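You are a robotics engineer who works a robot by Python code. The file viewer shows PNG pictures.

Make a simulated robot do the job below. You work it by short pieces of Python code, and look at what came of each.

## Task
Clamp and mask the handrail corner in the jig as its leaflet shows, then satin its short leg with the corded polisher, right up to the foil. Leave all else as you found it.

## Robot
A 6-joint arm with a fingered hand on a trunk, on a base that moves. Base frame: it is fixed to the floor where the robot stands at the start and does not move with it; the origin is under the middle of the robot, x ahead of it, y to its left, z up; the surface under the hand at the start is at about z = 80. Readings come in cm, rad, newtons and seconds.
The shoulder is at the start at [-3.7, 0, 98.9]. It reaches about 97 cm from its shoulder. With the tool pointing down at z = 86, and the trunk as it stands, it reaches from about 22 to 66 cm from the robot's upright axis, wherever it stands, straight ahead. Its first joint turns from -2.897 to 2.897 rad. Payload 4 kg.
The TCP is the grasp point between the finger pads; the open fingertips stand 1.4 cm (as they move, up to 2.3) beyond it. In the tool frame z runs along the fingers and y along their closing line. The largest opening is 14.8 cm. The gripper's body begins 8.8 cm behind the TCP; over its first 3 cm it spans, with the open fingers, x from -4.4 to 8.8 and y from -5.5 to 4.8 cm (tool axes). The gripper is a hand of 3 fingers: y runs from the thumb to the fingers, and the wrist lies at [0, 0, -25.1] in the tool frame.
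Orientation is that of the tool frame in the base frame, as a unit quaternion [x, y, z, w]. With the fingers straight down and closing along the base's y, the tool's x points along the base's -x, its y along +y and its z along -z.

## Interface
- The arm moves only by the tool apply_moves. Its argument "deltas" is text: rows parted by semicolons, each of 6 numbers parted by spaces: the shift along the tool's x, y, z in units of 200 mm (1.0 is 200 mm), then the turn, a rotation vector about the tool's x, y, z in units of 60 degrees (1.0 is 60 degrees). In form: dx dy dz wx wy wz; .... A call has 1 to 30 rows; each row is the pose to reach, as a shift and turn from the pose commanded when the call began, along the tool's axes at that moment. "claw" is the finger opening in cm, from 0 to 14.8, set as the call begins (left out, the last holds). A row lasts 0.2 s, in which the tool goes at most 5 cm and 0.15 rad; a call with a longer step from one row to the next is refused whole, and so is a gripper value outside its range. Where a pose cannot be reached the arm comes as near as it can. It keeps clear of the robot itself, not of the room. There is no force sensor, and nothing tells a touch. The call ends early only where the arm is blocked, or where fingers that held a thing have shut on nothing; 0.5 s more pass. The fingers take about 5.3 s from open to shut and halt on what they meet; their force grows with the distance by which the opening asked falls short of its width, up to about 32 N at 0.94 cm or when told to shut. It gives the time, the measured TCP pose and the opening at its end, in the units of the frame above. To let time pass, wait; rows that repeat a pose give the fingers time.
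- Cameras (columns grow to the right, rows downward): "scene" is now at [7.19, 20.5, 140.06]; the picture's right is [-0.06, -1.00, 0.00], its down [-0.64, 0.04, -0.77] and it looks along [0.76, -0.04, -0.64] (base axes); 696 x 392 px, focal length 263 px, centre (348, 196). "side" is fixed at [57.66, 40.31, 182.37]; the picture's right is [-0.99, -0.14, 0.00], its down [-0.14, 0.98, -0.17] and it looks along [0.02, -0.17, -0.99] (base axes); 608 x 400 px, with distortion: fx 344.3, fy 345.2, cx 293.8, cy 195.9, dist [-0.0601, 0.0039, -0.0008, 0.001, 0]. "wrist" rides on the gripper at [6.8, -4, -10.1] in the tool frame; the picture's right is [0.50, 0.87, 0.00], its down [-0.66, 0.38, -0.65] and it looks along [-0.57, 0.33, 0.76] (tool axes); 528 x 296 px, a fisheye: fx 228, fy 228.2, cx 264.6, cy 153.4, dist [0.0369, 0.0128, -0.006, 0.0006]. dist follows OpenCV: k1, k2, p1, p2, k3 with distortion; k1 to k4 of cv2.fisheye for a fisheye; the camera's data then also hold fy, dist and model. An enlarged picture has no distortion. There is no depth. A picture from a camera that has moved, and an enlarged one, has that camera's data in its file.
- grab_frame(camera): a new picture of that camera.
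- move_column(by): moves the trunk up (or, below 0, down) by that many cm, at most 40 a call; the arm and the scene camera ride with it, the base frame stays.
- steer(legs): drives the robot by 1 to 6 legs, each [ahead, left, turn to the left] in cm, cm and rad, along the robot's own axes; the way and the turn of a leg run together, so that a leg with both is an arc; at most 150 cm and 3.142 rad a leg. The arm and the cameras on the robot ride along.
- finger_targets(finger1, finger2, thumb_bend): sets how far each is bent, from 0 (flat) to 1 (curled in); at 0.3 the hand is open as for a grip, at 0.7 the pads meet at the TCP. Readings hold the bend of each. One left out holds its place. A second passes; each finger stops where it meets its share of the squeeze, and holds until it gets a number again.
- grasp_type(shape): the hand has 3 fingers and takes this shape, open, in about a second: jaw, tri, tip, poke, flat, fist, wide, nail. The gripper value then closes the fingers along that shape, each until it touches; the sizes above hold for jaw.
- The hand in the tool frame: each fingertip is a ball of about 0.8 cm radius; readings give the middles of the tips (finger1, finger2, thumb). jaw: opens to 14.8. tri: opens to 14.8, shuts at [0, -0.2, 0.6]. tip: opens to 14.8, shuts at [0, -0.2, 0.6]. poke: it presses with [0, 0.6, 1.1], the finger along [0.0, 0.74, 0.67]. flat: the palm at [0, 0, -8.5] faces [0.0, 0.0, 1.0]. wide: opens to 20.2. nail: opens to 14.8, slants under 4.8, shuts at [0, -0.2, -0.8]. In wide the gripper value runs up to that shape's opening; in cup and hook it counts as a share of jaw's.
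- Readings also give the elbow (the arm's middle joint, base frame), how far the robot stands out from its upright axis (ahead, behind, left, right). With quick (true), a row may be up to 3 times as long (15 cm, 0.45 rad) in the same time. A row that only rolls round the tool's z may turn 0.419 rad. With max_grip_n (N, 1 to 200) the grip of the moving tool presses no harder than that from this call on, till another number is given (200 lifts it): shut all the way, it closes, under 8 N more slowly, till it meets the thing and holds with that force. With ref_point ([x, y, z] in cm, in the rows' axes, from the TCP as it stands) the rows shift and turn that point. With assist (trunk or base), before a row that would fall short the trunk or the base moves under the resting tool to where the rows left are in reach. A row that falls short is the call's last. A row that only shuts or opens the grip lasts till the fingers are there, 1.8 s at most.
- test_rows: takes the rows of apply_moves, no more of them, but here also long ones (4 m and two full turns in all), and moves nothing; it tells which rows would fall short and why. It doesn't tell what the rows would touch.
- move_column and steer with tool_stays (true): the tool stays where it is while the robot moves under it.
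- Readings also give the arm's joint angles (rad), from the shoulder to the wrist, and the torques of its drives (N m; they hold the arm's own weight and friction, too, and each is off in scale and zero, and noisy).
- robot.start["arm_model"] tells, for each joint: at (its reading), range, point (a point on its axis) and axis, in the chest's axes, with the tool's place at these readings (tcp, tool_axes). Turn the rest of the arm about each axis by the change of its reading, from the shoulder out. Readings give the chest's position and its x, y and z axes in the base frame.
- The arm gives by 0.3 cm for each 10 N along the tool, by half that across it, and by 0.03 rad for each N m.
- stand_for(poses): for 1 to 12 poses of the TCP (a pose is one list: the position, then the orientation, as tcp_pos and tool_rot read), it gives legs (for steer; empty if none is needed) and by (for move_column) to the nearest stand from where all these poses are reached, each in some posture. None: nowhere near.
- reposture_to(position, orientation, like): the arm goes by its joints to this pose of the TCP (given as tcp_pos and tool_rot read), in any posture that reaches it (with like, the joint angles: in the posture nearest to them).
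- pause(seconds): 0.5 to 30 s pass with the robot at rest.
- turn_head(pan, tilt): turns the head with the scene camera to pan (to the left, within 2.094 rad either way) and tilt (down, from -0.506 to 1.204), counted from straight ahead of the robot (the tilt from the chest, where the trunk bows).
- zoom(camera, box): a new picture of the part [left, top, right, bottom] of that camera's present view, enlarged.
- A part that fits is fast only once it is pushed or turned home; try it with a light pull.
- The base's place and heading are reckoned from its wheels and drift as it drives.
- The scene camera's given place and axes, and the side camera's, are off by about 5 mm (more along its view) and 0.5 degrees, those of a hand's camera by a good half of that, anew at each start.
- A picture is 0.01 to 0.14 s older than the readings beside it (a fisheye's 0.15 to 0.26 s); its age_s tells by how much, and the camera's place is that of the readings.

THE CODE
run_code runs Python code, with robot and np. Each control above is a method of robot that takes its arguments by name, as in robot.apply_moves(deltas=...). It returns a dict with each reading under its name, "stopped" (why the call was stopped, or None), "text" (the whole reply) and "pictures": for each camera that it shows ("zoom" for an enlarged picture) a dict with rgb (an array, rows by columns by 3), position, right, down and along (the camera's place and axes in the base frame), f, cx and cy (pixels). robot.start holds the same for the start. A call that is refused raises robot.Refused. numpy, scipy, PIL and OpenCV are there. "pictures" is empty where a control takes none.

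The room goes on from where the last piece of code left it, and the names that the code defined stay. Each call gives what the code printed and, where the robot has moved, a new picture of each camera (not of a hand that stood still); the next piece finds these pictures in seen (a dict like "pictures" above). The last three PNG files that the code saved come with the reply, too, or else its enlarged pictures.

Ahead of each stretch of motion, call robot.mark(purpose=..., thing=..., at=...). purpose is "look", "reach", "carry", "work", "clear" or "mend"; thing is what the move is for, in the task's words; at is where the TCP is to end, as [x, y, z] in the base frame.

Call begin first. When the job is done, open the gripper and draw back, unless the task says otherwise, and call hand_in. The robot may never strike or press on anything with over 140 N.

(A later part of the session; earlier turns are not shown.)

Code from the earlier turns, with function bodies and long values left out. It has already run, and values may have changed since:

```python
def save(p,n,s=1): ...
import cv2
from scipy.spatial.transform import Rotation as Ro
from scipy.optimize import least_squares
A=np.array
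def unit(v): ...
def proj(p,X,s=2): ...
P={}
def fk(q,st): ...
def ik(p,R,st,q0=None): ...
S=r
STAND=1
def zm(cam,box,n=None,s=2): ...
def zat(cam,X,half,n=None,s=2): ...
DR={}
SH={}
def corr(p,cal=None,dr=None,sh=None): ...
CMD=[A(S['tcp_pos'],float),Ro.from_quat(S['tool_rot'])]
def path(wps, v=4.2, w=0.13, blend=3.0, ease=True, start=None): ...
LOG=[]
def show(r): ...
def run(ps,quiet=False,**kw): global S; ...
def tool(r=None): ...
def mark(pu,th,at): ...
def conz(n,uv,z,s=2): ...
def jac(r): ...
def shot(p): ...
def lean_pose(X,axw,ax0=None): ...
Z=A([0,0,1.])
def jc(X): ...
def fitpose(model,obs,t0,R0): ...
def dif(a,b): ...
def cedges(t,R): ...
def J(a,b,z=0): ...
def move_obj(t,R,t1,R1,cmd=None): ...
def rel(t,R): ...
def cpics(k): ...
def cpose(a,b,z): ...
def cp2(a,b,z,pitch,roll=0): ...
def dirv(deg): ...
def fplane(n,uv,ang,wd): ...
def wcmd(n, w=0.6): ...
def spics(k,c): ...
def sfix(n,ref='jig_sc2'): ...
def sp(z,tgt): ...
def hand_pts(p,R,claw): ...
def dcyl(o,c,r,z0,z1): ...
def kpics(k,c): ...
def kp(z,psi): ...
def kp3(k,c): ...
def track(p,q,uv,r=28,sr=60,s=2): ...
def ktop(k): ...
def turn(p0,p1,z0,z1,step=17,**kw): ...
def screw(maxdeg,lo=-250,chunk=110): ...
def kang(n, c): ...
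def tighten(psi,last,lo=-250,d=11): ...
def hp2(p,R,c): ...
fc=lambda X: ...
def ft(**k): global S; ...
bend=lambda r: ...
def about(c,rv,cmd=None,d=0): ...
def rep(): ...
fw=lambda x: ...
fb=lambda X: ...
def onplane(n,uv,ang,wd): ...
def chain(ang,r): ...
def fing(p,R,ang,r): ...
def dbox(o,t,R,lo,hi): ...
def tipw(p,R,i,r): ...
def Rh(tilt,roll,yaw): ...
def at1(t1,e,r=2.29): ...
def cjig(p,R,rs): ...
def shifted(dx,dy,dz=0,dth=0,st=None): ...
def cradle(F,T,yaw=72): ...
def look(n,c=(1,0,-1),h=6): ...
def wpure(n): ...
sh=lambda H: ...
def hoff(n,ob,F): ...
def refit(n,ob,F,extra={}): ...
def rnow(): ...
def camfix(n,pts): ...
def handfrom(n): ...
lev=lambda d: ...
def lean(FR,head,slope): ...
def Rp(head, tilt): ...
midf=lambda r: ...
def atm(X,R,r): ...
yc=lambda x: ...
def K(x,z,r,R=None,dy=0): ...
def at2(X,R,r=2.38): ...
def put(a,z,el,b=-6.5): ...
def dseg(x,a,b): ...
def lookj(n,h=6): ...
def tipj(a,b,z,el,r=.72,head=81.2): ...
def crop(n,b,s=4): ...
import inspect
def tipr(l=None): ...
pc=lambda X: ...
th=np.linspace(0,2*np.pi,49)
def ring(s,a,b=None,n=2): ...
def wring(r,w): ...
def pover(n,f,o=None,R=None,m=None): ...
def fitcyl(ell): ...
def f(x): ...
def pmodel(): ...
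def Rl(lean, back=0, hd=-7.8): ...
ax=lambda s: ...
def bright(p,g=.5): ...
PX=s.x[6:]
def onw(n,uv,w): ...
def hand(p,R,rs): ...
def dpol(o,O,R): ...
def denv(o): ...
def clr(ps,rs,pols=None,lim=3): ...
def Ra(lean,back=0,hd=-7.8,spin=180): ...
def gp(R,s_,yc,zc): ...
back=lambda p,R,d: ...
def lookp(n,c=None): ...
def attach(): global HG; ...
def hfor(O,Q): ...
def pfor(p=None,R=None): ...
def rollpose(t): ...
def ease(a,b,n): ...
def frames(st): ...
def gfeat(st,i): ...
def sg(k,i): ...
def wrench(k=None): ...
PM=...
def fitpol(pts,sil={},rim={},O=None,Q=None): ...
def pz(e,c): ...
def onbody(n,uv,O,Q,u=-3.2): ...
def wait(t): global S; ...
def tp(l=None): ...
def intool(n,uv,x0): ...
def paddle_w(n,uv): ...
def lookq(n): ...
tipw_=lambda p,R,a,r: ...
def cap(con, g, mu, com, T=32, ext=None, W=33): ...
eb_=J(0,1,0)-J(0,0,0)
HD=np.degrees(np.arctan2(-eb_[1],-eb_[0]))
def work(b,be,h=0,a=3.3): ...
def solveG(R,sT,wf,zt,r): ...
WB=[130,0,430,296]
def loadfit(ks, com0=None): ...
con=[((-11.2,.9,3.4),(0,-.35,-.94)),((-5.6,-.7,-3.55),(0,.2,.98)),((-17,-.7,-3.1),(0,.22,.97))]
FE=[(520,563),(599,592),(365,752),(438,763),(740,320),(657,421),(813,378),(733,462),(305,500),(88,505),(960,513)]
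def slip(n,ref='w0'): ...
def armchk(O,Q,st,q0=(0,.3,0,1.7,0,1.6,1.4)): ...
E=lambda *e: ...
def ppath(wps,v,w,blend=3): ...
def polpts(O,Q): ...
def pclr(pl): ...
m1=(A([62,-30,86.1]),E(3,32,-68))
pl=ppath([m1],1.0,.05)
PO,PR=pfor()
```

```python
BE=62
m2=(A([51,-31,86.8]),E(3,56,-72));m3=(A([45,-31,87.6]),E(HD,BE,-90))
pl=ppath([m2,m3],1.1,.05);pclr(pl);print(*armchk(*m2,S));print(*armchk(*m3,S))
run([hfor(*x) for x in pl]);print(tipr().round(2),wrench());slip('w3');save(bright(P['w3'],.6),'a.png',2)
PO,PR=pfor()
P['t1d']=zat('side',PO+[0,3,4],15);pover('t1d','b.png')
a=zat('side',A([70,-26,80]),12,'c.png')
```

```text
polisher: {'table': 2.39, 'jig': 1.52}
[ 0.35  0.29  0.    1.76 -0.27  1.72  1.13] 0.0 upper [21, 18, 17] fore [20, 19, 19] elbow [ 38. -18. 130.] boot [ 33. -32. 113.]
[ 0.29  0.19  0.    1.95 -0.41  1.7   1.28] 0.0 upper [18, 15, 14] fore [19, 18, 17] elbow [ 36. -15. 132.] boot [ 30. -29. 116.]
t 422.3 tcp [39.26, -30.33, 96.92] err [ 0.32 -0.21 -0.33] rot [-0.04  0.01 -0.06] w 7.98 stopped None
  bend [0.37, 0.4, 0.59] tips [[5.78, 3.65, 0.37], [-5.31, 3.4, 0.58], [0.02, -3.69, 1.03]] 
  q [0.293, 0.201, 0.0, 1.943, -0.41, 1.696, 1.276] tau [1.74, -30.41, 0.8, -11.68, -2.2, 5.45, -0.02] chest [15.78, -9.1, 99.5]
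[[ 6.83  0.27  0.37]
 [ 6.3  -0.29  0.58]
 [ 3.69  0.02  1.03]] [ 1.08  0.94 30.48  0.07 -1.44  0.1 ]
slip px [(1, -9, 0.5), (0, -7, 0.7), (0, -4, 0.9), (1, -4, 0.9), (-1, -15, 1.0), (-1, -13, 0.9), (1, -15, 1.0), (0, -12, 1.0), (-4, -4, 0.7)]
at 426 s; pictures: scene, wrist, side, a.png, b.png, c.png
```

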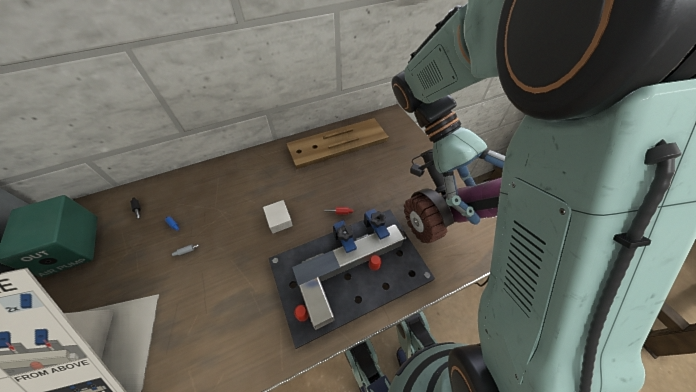

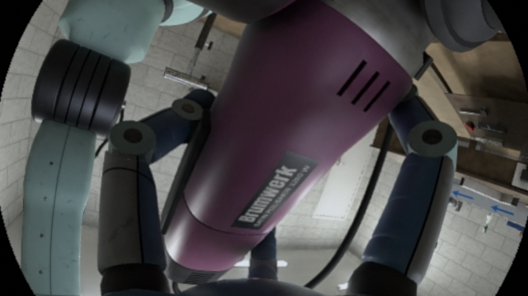

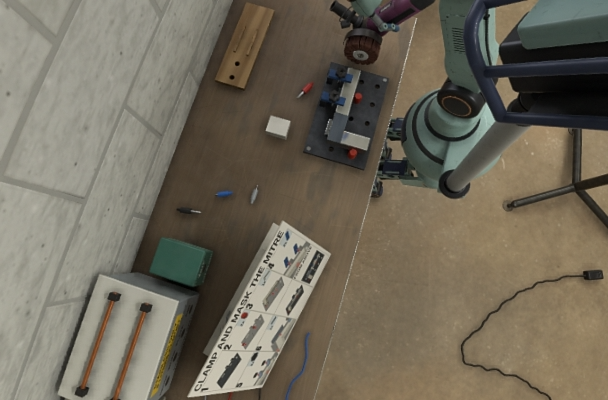

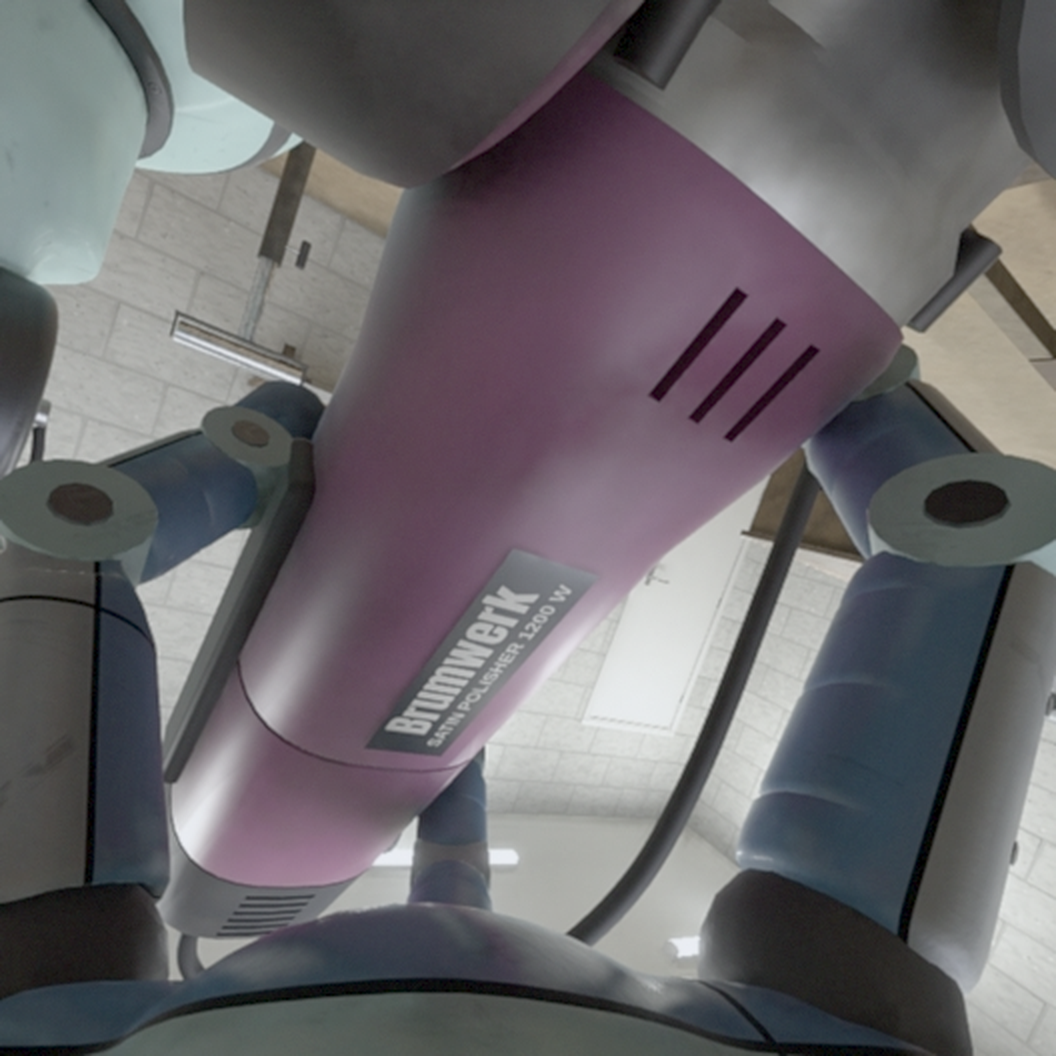

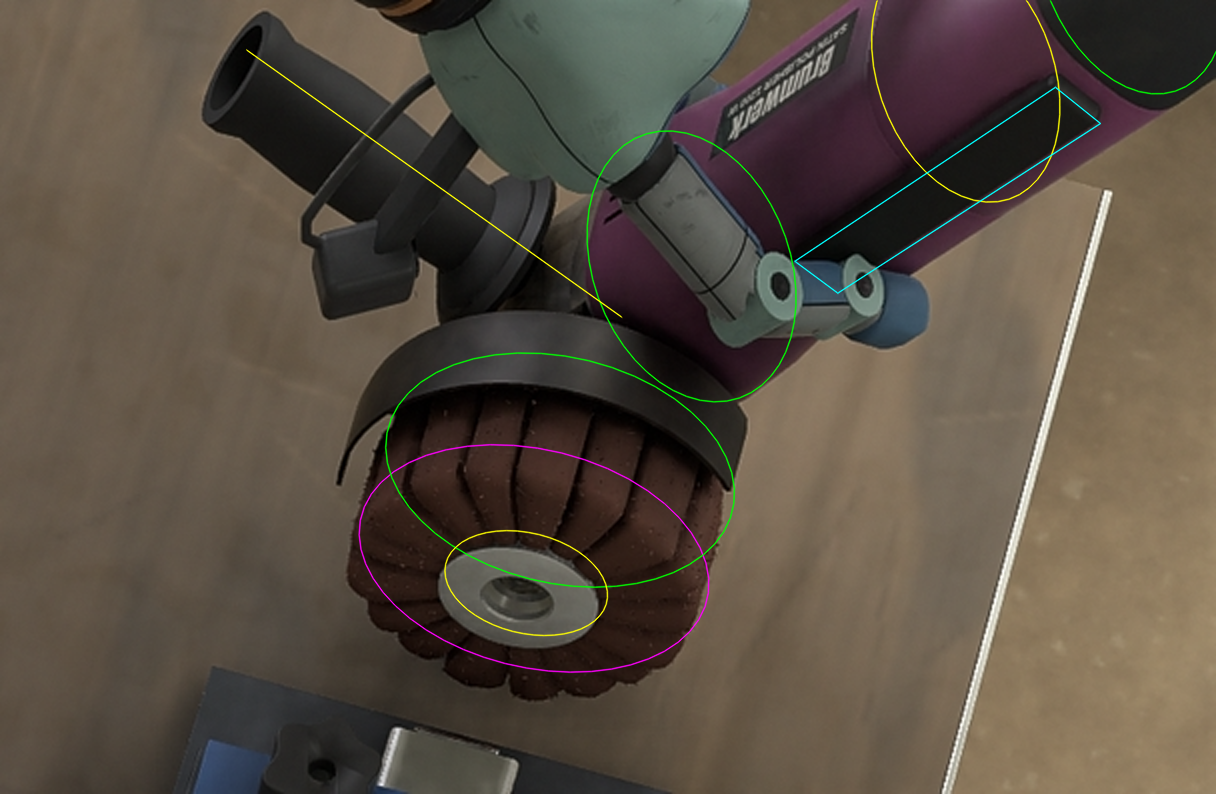

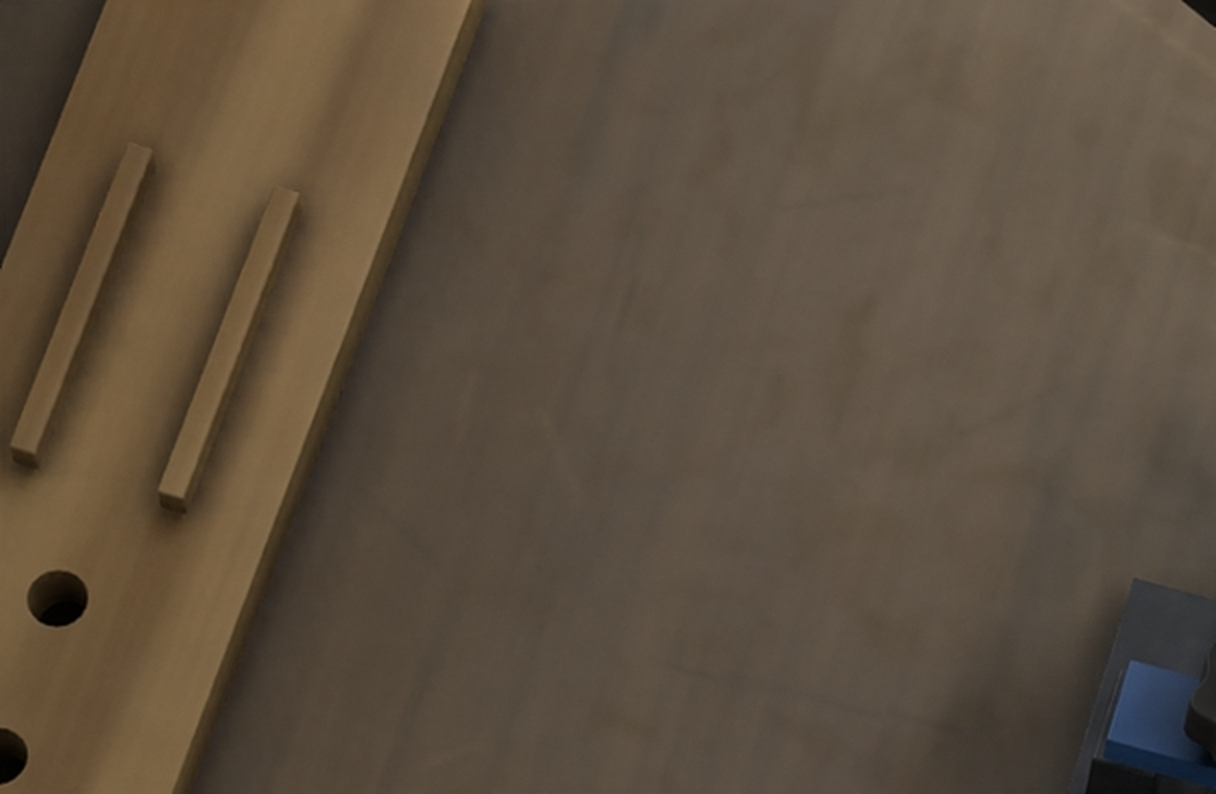

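```python
pl=ppath([work(-3.5,BE,3,a=31),work(-2.0,BE,3,a=20),work(-1,BE,3,a=6),work(0,BE,1.8)],1.3,.05,blend=2.5);pclr(pl)
D=[armchk(*x,S) for x in pl[::3]];print([(d[3],d[5],d[0][5]) for d in D])
if min(d[3][1] for d in D)>=8:
    # two even halves, so that neither call ends abruptly at speed
    if len(pl)>30: pl=ppath([work(-3.5,BE,3,a=31),work(-2.0,BE,3,a=20),work(-1,BE,3,a=6),work(0,BE,1.8)],1.3*len(pl)/29,.05,blend=2.5)
    print(len(pl));run([hfor(*x) for x in pl]);print(tipr().round(2),wrench());slip('w4','w3')
    PO,PR=pfor()
    P['t2d']=zat('side',PO+[0,5,-1],11,'b.png');P['t2s']=zat('scene',PO+[0,5,-1],11,'c.png');save(bright(P['w4'],.6),'a.png',2)
```

```text
polisher: {'table': 2.79, 'jig': 1.75}
[([18, 15, 14], [19, 18, 17], np.float64(1.71)), ([18, 15, 15], [18, 17, 16], np.float64(1.77)), ([16, 14, 13], [17, 16, 15], np.float64(1.82)), ([13, 11, 10], [17, 14, 13], np.float64(1.84)), ([11, 8, 7], [16, 13, 10], np.float64(1.86)), ([9, 5, 3], [15, 12, 9], np.float64(1.88)), ([8, 3, 0], [15, 11, 8], np.float64(1.89)), ([8, 4, 3], [15, 11, 9], np.float64(1.9)), ([9, 7, 7], [15, 12, 10], np.float64(1.9)), ([11, 9, 9], [16, 14, 13], np.float64(1.86))]
at 426 s; pictures: none, as the robot has not moved
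```

```python
save(bright(robot.start['pictures']['scene'],.7),'a.png',2)
save(bright(P['rob'],.7),'b.png',2)
print(jc(PO+PR.apply([0,0,6.45])));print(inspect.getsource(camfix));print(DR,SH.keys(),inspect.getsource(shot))
```

```text
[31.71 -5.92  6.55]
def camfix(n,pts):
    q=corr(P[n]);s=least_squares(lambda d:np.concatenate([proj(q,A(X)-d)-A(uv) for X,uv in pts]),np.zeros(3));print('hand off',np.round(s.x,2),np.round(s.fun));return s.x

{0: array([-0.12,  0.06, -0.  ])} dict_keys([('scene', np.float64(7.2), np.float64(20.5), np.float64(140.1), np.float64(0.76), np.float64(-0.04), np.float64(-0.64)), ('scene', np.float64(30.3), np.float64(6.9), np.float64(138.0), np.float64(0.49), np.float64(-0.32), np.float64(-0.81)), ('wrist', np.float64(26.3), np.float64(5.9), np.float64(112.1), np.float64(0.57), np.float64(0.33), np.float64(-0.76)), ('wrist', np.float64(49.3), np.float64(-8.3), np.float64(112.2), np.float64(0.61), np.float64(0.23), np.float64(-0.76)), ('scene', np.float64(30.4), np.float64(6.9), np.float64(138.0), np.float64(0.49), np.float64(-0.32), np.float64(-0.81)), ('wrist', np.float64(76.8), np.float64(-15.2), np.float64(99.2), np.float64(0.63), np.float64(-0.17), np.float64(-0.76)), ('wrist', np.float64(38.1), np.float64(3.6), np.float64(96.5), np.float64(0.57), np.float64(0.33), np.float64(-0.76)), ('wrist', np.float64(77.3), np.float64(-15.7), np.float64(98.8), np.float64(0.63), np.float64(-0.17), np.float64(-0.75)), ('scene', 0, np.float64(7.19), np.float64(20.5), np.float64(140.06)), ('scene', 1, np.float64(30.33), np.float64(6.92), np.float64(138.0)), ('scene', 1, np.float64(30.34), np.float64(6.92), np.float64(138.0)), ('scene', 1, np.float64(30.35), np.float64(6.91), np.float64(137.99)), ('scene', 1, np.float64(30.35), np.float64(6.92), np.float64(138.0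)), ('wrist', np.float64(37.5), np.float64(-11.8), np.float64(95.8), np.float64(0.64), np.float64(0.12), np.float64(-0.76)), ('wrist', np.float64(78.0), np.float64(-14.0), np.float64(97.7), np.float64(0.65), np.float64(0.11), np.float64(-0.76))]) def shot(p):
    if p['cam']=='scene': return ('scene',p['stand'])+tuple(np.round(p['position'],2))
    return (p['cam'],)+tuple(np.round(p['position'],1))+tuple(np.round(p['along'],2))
at 426 s; pictures: a.png, b.png
```

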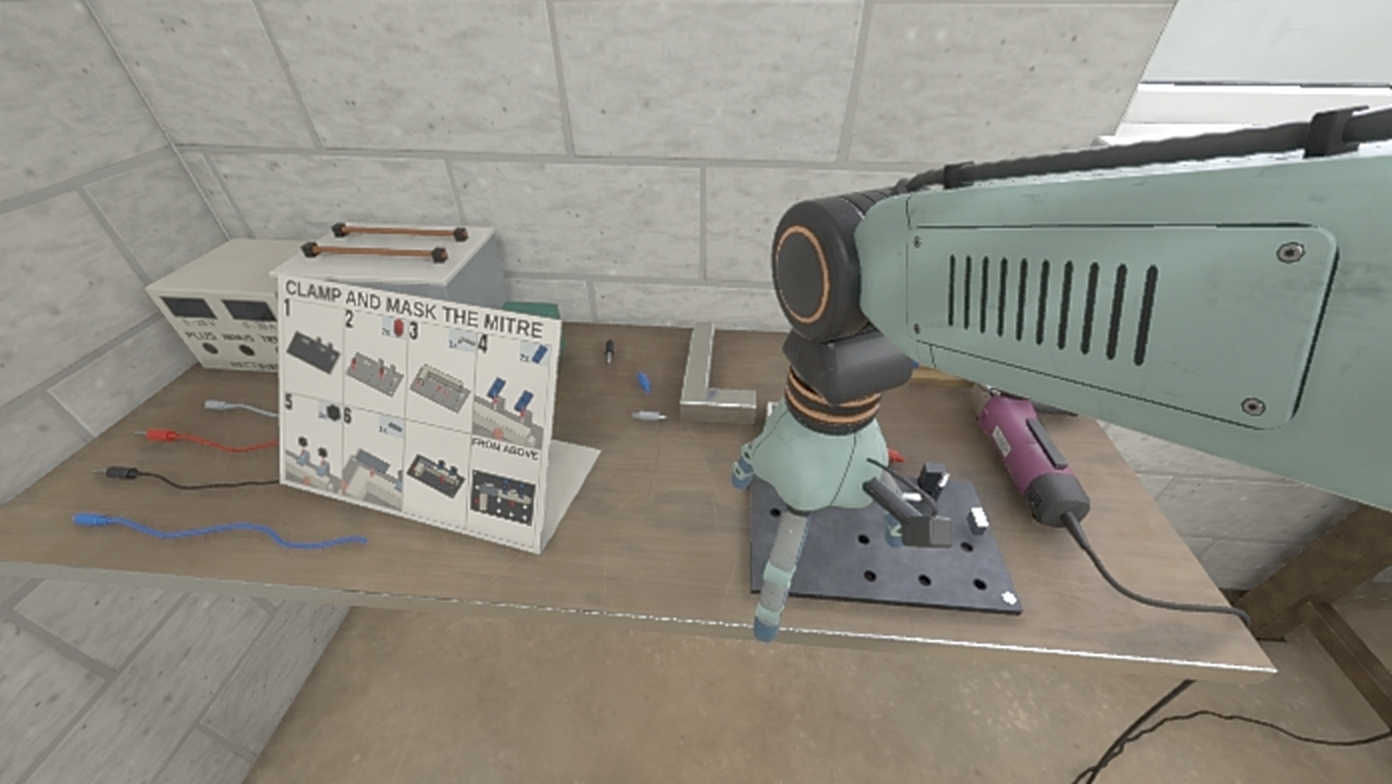

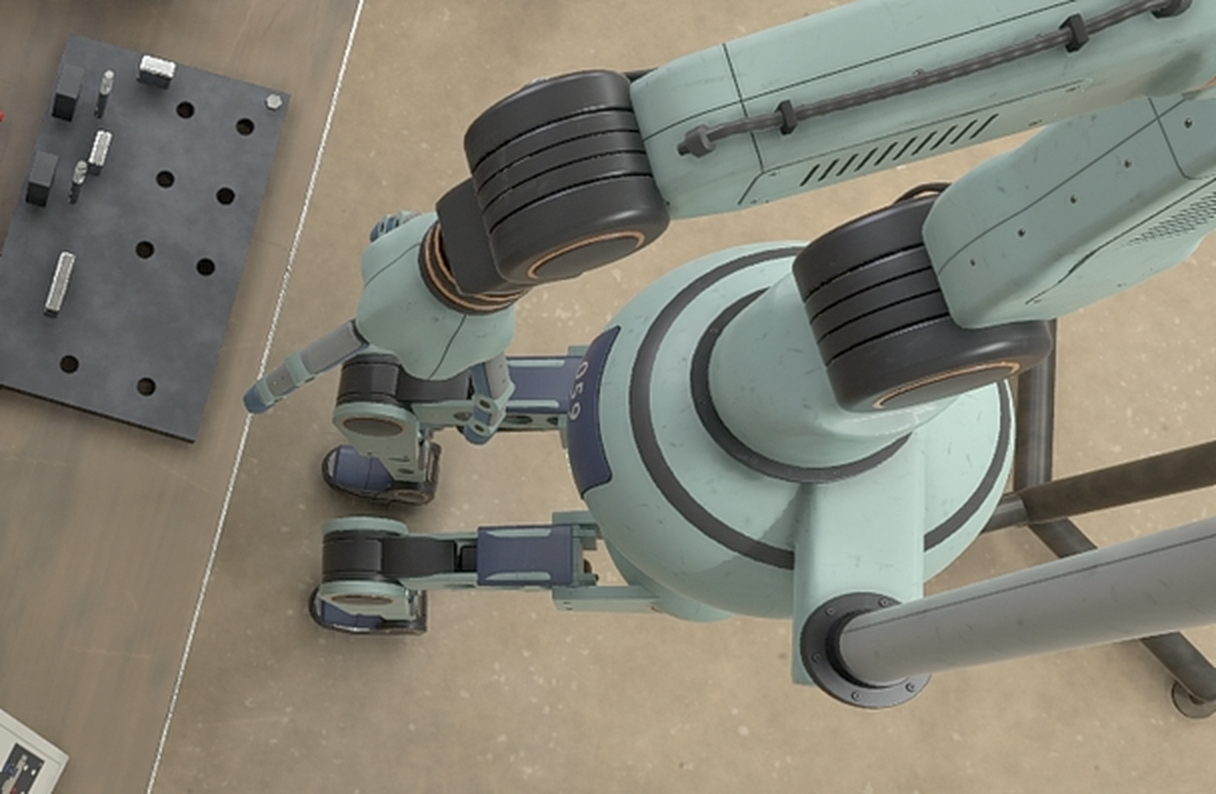

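```python
pl=ppath([work(-5.2,BE,1.5,a=31.9),work(0,BE,3.6,a=31.9)],1.1,.05,blend=2.5);pclr(pl);print(*armchk(*pl[-1],S))
run([hfor(*x) for x in pl]);slip('w4','w3')
def drive(legs,**k):
    global S,STAND
    x0,y0,h0=S['robot x, y, heading'];p0,R0=tool()
    S=robot.steer(legs=legs,**k);LOG.append({a:b for a,b in S.items() if a!='pictures'});STAND+=1
    x1,y1,h1=S['robot x, y, heading'];D=Ro.from_euler('z',h1-h0)
    if not k.get('tool_stays'): CMD[0]=D.apply(CMD[0]-[x0,y0,0])+[x1,y1,0];CMD[1]=D*CMD[1]
    show(S);print(S['robot x, y, heading'])
drive([[0,28.2,0]]);print(tipr().round(2),wrench());slip('w5','w3')
PO,PR=pfor();print(jc(PO+PR.apply([0,0,6.45])))
P['t2d']=zat('side',PO+[0,5,-2],12,'b.png');P['t2s']=zat('scene',PO+[0,3,-2],12,'c.png');P['t2j']=zat('scene',J(5,-2,3),12,'a.png')
```

```text
polisher: {'table': 2.76, 'jig': 3.21}
[ 0.35 -0.03  0.    2.06 -0.46  1.78  1.18] 0.0 upper [18, 16, 16] fore [19, 18, 17] elbow [ 29. -12. 135.] boot [ 24. -28. 122.]
t 430.5 tcp [33.14, -29.58, 103.41] err [ 0.09 -0.18 -0.14] rot [ 0.06  0.   -0.11] w 7.98 stopped None
  bend [0.37, 0.4, 0.59] tips [[5.78, 3.65, 0.37], [-5.31, 3.4, 0.58], [0.02, -3.69, 1.03]] 
  q [0.36, -0.023, 0.0, 2.058, -0.459, 1.772, 1.176] tau [1.86, -23.24, 0.52, -13.25, -2.68, 5.27, -0.01] chest [15.78, -9.11, 99.5]
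slip px [(0, 0, 0.9), (6, -7, 0.8), (0, 0, 1.0), (0, 0, 1.0), (0, -1, 1.0), (0, 0, 0.9), (-10, 10, 1.0), (0, 0, 1.0), (0, -1, 0.9)]
t 434.5 tcp [37.53, -1.68, 103.38] err [-0.28  0.2  -0.17] rot [ 0.06  0.   -0.46] w 7.98 stopped None
  bend [0.37, 0.4, 0.59] tips [[5.78, 3.65, 0.37], [-5.31, 3.4, 0.58], [0.02, -3.69, 1.03]] 
  q [0.36, -0.021, 0.0, 2.058, -0.459, 1.77, 1.176] tau [1.98, -23.04, 0.66, -13.49, -2.6, 5.22, -0.07] chest [20.24, 18.88, 99.42]
[26.8, 17.54, -0.153]
[[ 6.83  0.27  0.37]
 [ 6.3  -0.29  0.58]
 [ 3.69  0.02  1.03]] [ 2.29 -0.08 30.03  0.26 -1.21 -0.16]
slip px [(0, 0, 0.9), (0, -1, 0.8), (0, 0, 1.0), (0, 0, 1.0), (-1, 0, 1.0), (0, -1, 0.9), (0, -1, 1.0), (0, -1, 1.0), (0, -1, 0.9)]
[ 3.94 -0.46 12.85]
at 439 s; pictures: scene, wrist, side, b.png, c.png, a.png
```

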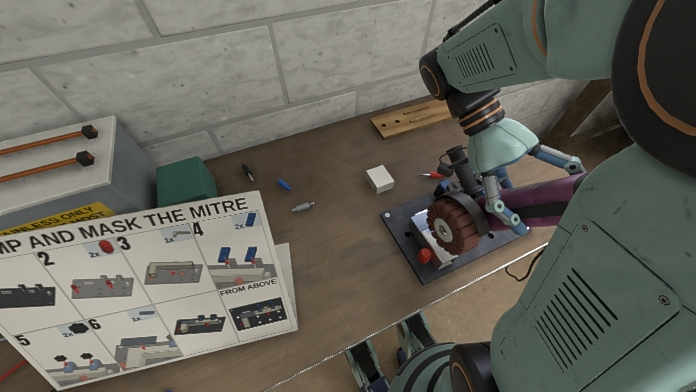

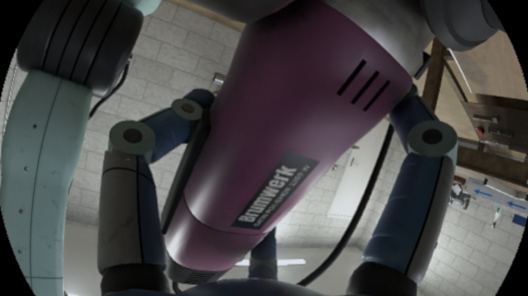

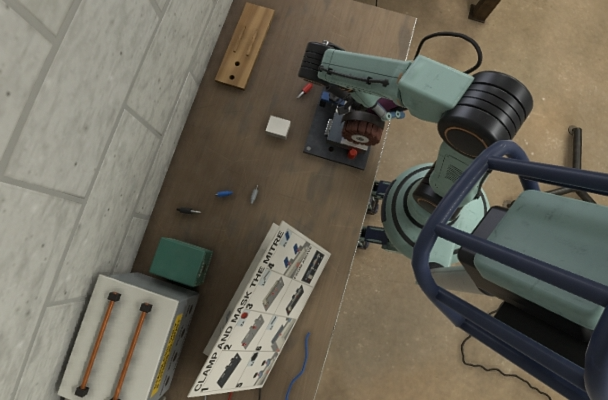

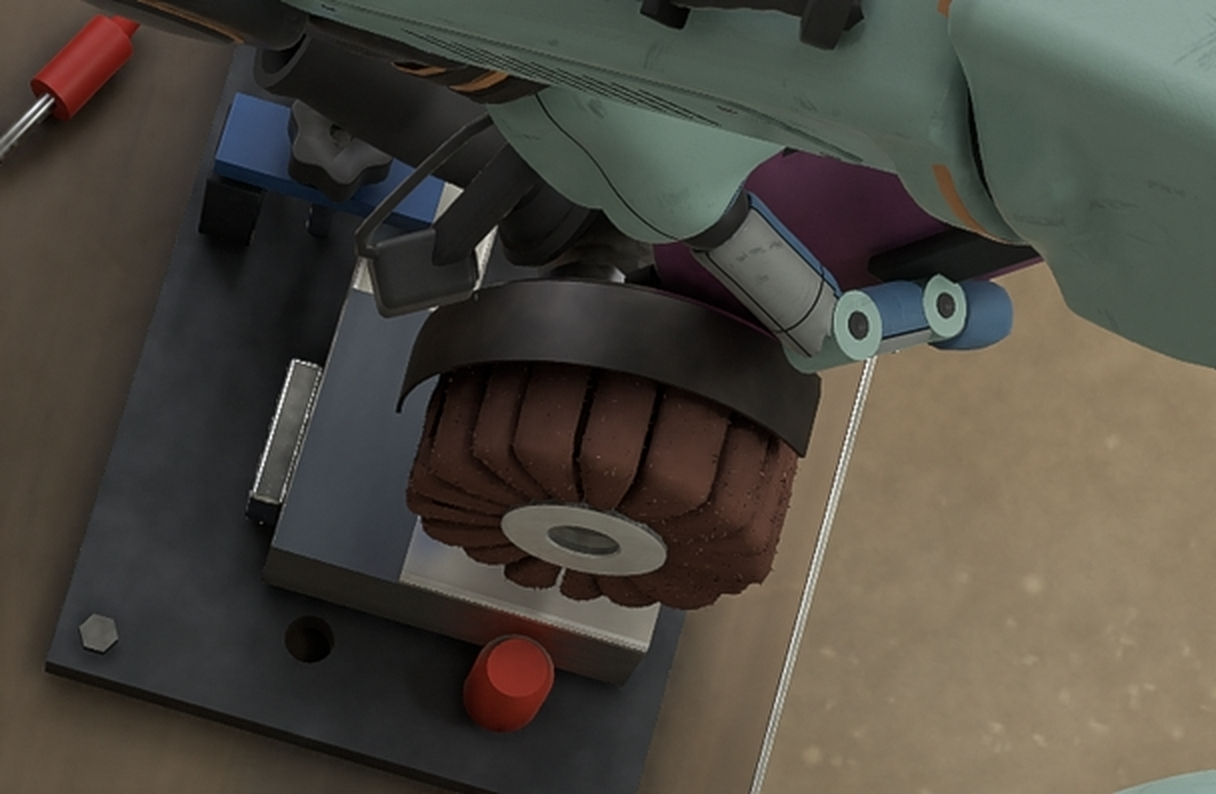

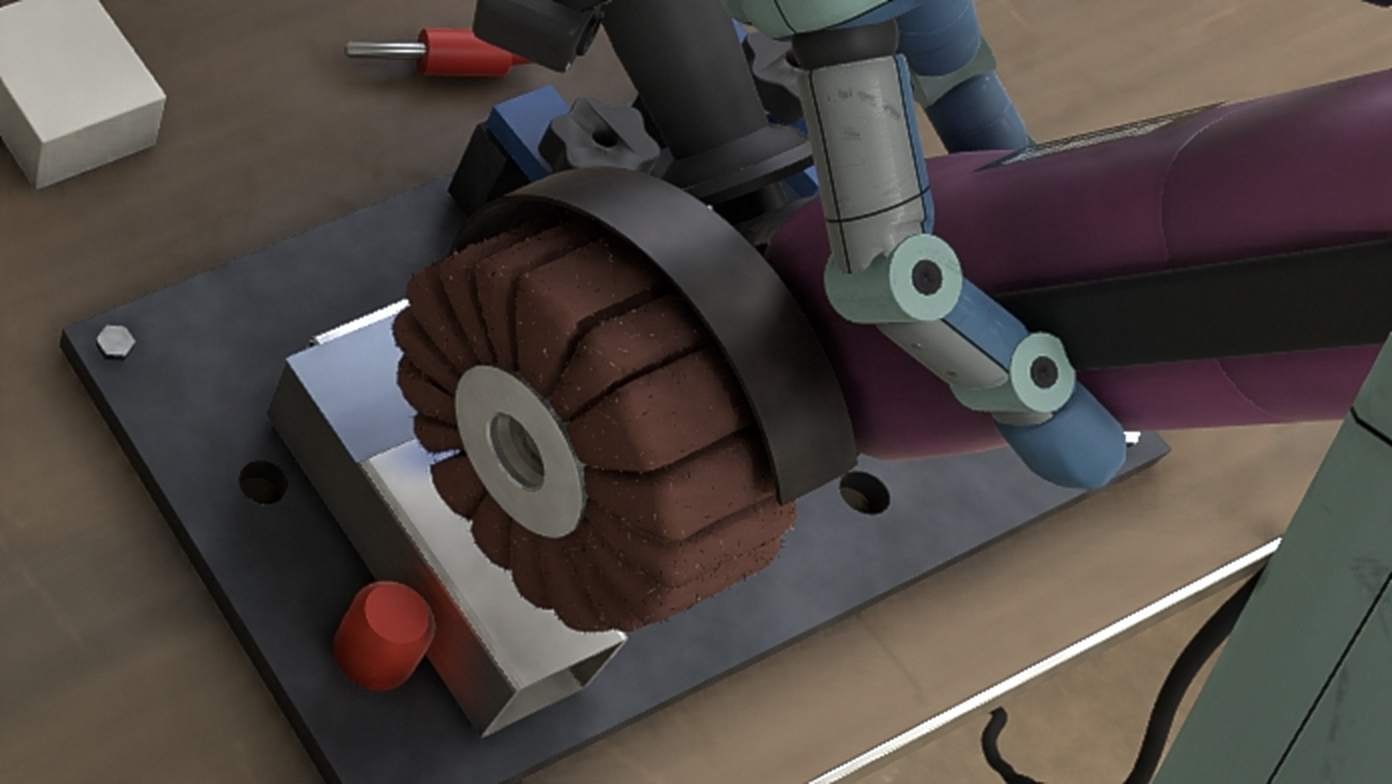

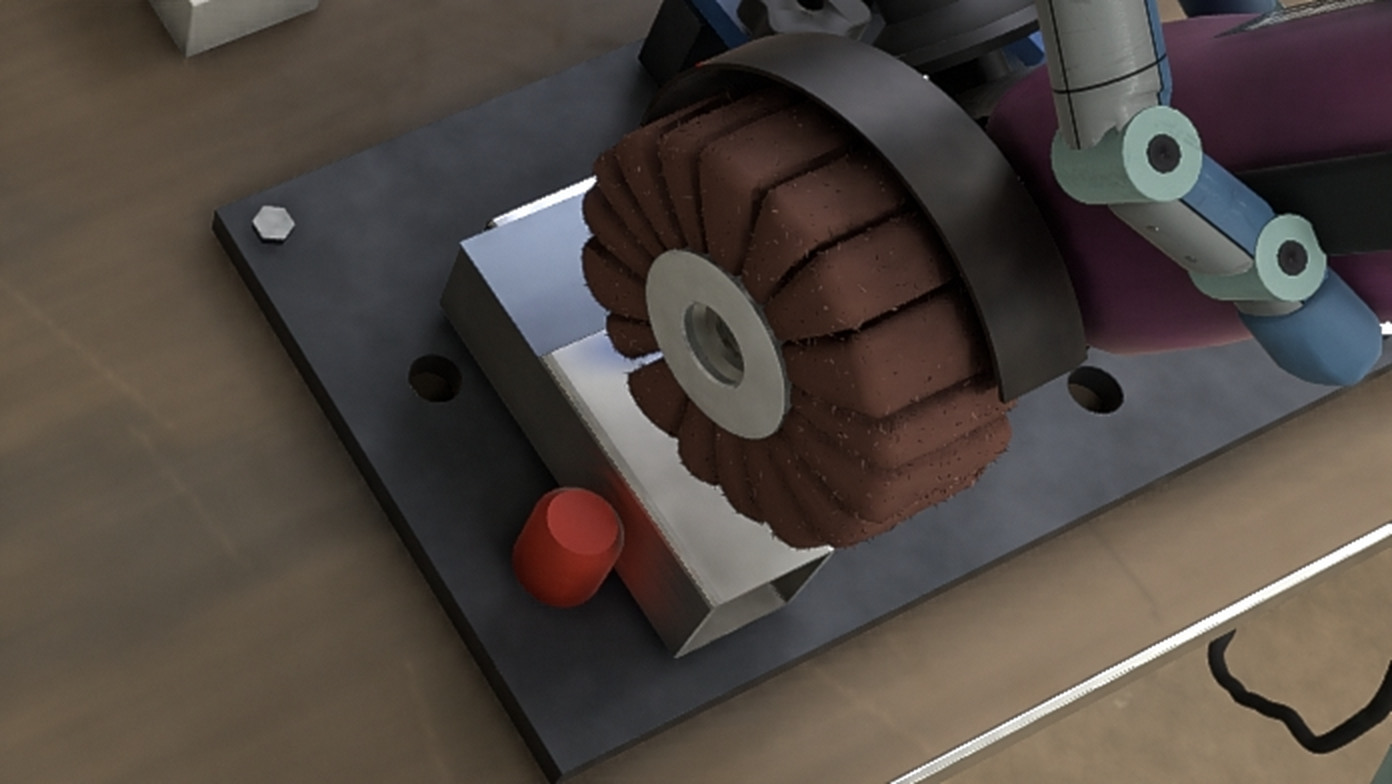

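```python
JP=[((272,547),(287,358),85.1),((400,581),(359,461),85.1),((646,651),(517,690),85.05),((620,685),(484,736),81.05),((47,662),(62,328),81.05),((520,666),(398,616),84.1),((309,639),(263,483),81.05)]
XJ=[conz('t2d',a,z) for a,b,z in JP];print([jc(x).round(2).tolist() for x in XJ])
def f(x):
    DR[STAND]=A([x[0],x[1],0]);return np.concatenate([proj(corr(P['t2s']),X)-A(b) for X,(a,b,z) in zip(XJ,JP)])
s=least_squares(f,[0,0]);f(s.x);print(s.x.round(2),s.fun.round(0))
def rimpts(n,c,thr=.2):
    im=cv2.resize(P[n]['rgb'],None,fx=2,fy=2,interpolation=cv2.INTER_CUBIC).astype(np.float32)
    g=cv2.GaussianBlur(im[...,1],(0,0),1.0);O,Q=c;q=corr(P[n]);out=[]
    for a in np.linspace(0,2*np.pi,48,endpoint=False):
        rr=np.linspace(2.05,2.85,41);uv=proj(q,Q.apply(np.c_[rr*np.cos(a),rr*np.sin(a),rr*0+PX[1]])+O)
        v=cv2.remap(g,(uv[:,0]-.5).astype(np.float32)[None],(uv[:,1]-.5).astype(np.float32)[None],cv2.INTER_LINEAR)[0];k=np.argmin(v[4:]-v[:-4])+2;out.append(tuple(uv[k]))
    return out
PM.update(gT=(-5.55,2.71,5.95),gB=(-5.45,2.55,3.68),gF=(3.6,-4.9,5.95))
obs={'t2d':{'gT':(806,457),'gF':(398,412)},'t2s':{'gT':(783,505),'gB':(857,465)}}
O,Q=fitpol(obs,{'t2s':[(1165,118),(1260,424),(1380,72),(1340,421)]},{'t2d':[(501,524),(667,554),(575,503),(592,574),(540,560),(630,516)],'t2s':[(456,400),(585,500),(480,365),(556,537),(548,405),(492,497)]})
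O,Q=fitpol(obs,{'t2s':[(1260,424),(1380,72),(1340,421)]},{n:rimpts(n,(O,Q)) for n in('t2d','t2s')},O,Q)
def wrep(O,Q):
    w=Q.apply([0,0,1]);print('hub face',jc(O+Q.apply([0,0,PX[1]])).round(2),'centre',jc(O+Q.apply([0,0,6.45])).round(2),'axis tilt up %.1f yaw %.1f pitch %.1f'%(np.degrees(np.arcsin(w[2])),np.degrees(np.arcsin(w@eb_)),np.degrees(np.arcsin(-Q.apply([1,0,0])[2]))))
wrep(PO,PR);wrep(O,Q)
ga=np.radians(np.linspace(154,306,30));WM=[wring(5.25,4.9),wring(5.25,8.0),wring(PX[11],PX[1])]+[np.c_[6.15*np.cos(ga),6.15*np.sin(ga),ga*0+w] for w in(3.7,5.95)]
pover('t2d','a.png',O,Q,WM);pover('t2s','b.png',O,Q,WM);OQ2=(O,Q)
```

```text
[[1.22, -8.52, 4.05], [1.31, -4.37, 4.05], [1.35, 3.6, 4.0], [1.44, 3.55, 0.0], [-3.21, -14.49, 0.0], [0.07, 0.03, 3.05], [0.01, -6.54, 0.0]]
[-0.06  0.27] [-2.  1.  1.  2.  1. -1. -3. -1.  0.  2.  3. -2. -0. -1.]
fit [43.64 -1.9  93.34] [ -5.   61.4 -86.8] sd 0.06 max 0.16
fit [43.7  -1.84 93.7 ] [ -8.   61.2 -90.8] sd 0.06 max 0.32
hub face [ 1.76 -0.45 12.85] centre [ 3.94 -0.46 12.85] axis tilt up -0.0 yaw 0.3 pitch 62.0
hub face [ 0.91  0.04 12.59] centre [ 3.09 -0.02 12.61] axis tilt up -0.4 yaw 1.5 pitch 61.2
at 439 s; pictures: a.png, b.png
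```

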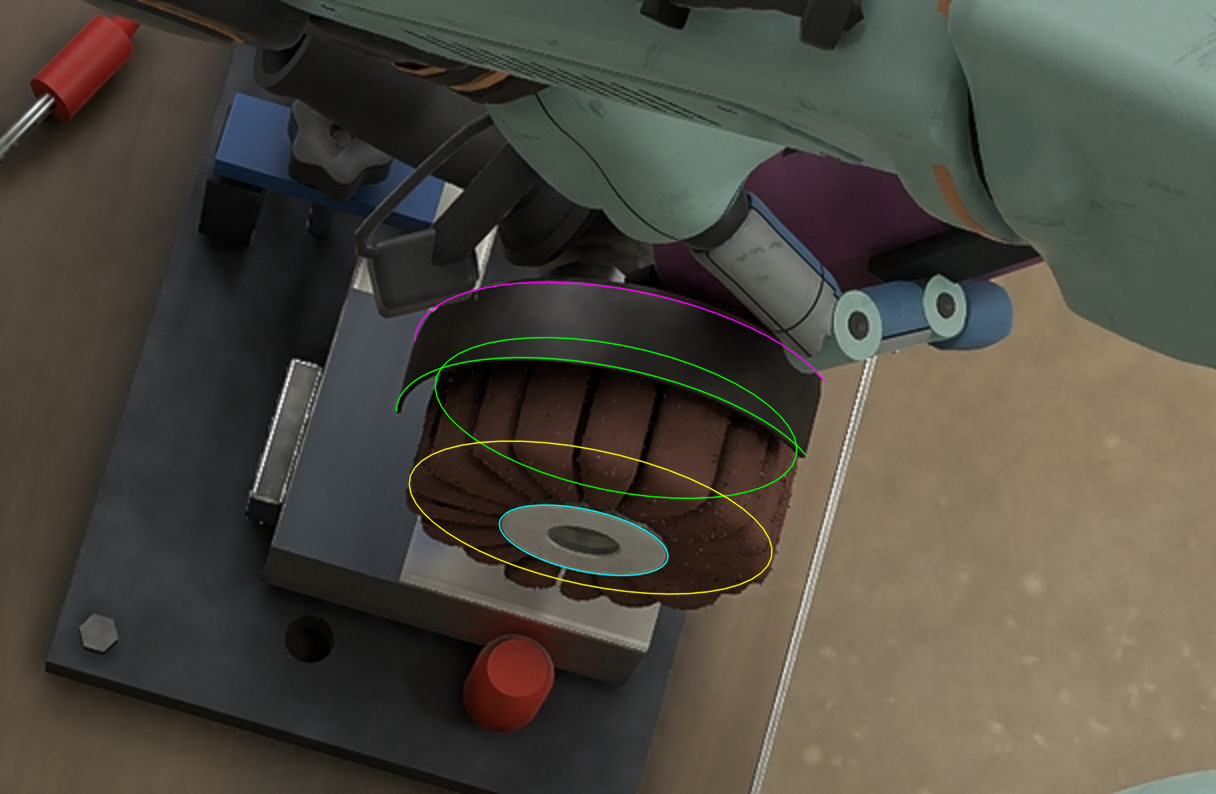

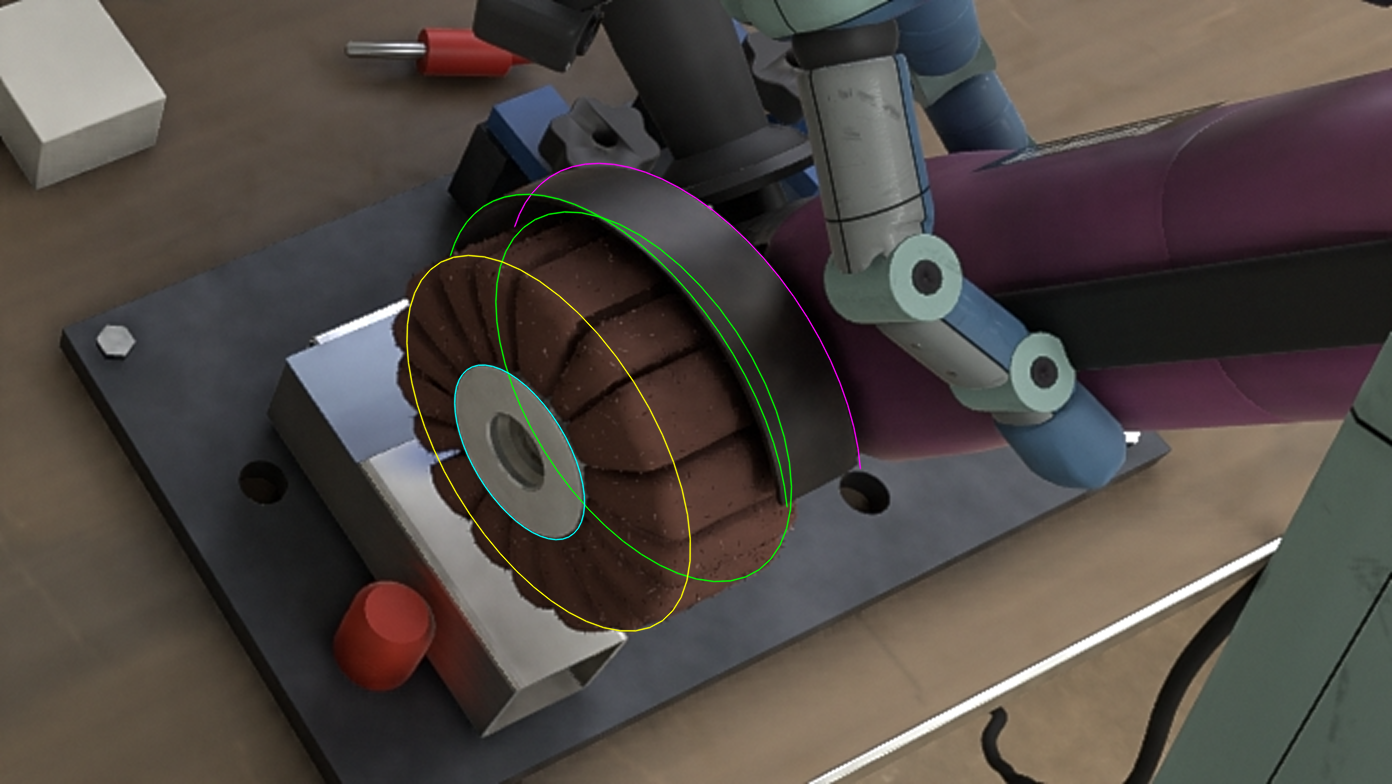

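```python
PO,PR=OQ2;attach()
def work(b,be=61,h=0,a=3.3,tilt=0):
    Q=Ro.from_rotvec(-eb_*np.radians(tilt))*Ro.from_euler('ZYX',[HD,be,-90],degrees=True);return J(a,b,4+5.25+h)-Q.apply([0,0,6.6]),Q
wrep(*work(0,tilt=-1.5))
def seg(b0,b1,v,**k):
    n=int(np.ceil(abs(b1-b0)/v));return [work(b,**k) for b in np.linspace(b0,b1,n+1)[1:]]
K=dict(a=3.45,tilt=-1.2)
land=ppath([work(2.6,h=1.0,**K),work(2.0,h=.25,**K)],.8,.03,blend=1)[:-1]+[work(2.0-.35*i,h=h,**K) for i,h in enumerate((.25,.05,-.15,-.3,-.4))]
pl=land+seg(.6,-3.2,.5,h=-.4,**K);pclr([work(-5.2,h=-.4,**K)])
mark('work','short leg',hfor(*work(-5,**K))[0])
run([hfor(*x) for x in pl],quiet=True);w1=wrench();t1_=tipr()
N=31-w1[2];h=-.4 if N<12 else -.15
pl=seg(-3.2,-5.0,.45,h=h,**K)+seg(-5.0,3.6,.55,h=h,**K)+[work(3.8,h=x,a=3.45+y,tilt=-1.2) for x,y in((0,0),(.6,0),(1.5,.2),(2.6,.6),(3.7,1.1),(4.6,1.6),(5.2,1.9),(5.5,2))]
run([hfor(*x) for x in pl]);print(w1,t1_.round(2),wrench(),tipr().round(2));slip('w6','w5')
PO,PR=pfor()
def lookw(n):
    P[n+'d']=zat('side',J(3.3,-2,4),7,'a.png');P[n+'s']=zat('scene',J(3.3,-2,4),7,'b.png')
lookw('t3')
```

```text
hub face [1.28 0.   9.2 ] centre [3.45 0.   9.25] axis tilt up -1.5 yaw -0.0 pitch 61.0
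polisher: {'table': 4.66, 'jig': -0.46}
t 450.0 tcp [33.2, -3.11, 105.7] err [-0.27  0.35 -0.07] rot [-0.17  0.02 -0.46] w 7.94 stopped None
  bend [0.36, 0.38, 0.59] tips [[6.25, 3.46, 0.18], [-5.46, 3.93, 0.36], [0.02, -3.47, 0.9]] 
  q [0.476, -0.113, 0.0, 2.108, -0.522, 1.768, 1.094] tau [2.66, -20.07, 0.93, -14.02, -3.24, 4.86, -0.03] chest [20.19, 19.01, 99.55]
[ 0.56  0.18 22.52 -0.17 -1.14 -0.04] [[ 7.1  -0.09  0.25]
 [ 6.69 -0.67  0.36]
 [ 3.47  0.02  0.9 ]] [ 0.44 -1.01 29.54  0.24 -1.35 -0.23] [[ 7.14 -0.13  0.18]
 [ 6.69 -0.67  0.36]
 [ 3.47  0.02  0.9 ]]
slip px [(9, -2, 0.9), (9, -4, 0.8), (11, -3, 0.9), (8, -5, 0.6), (6, 0, 1.0), (30, 6, 0.9), (15, -10, 1.0), (-27, -24, 0.9), (4, 2, 0.9)]
at 453 s; pictures: scene, wrist, side, a.png, b.png
```

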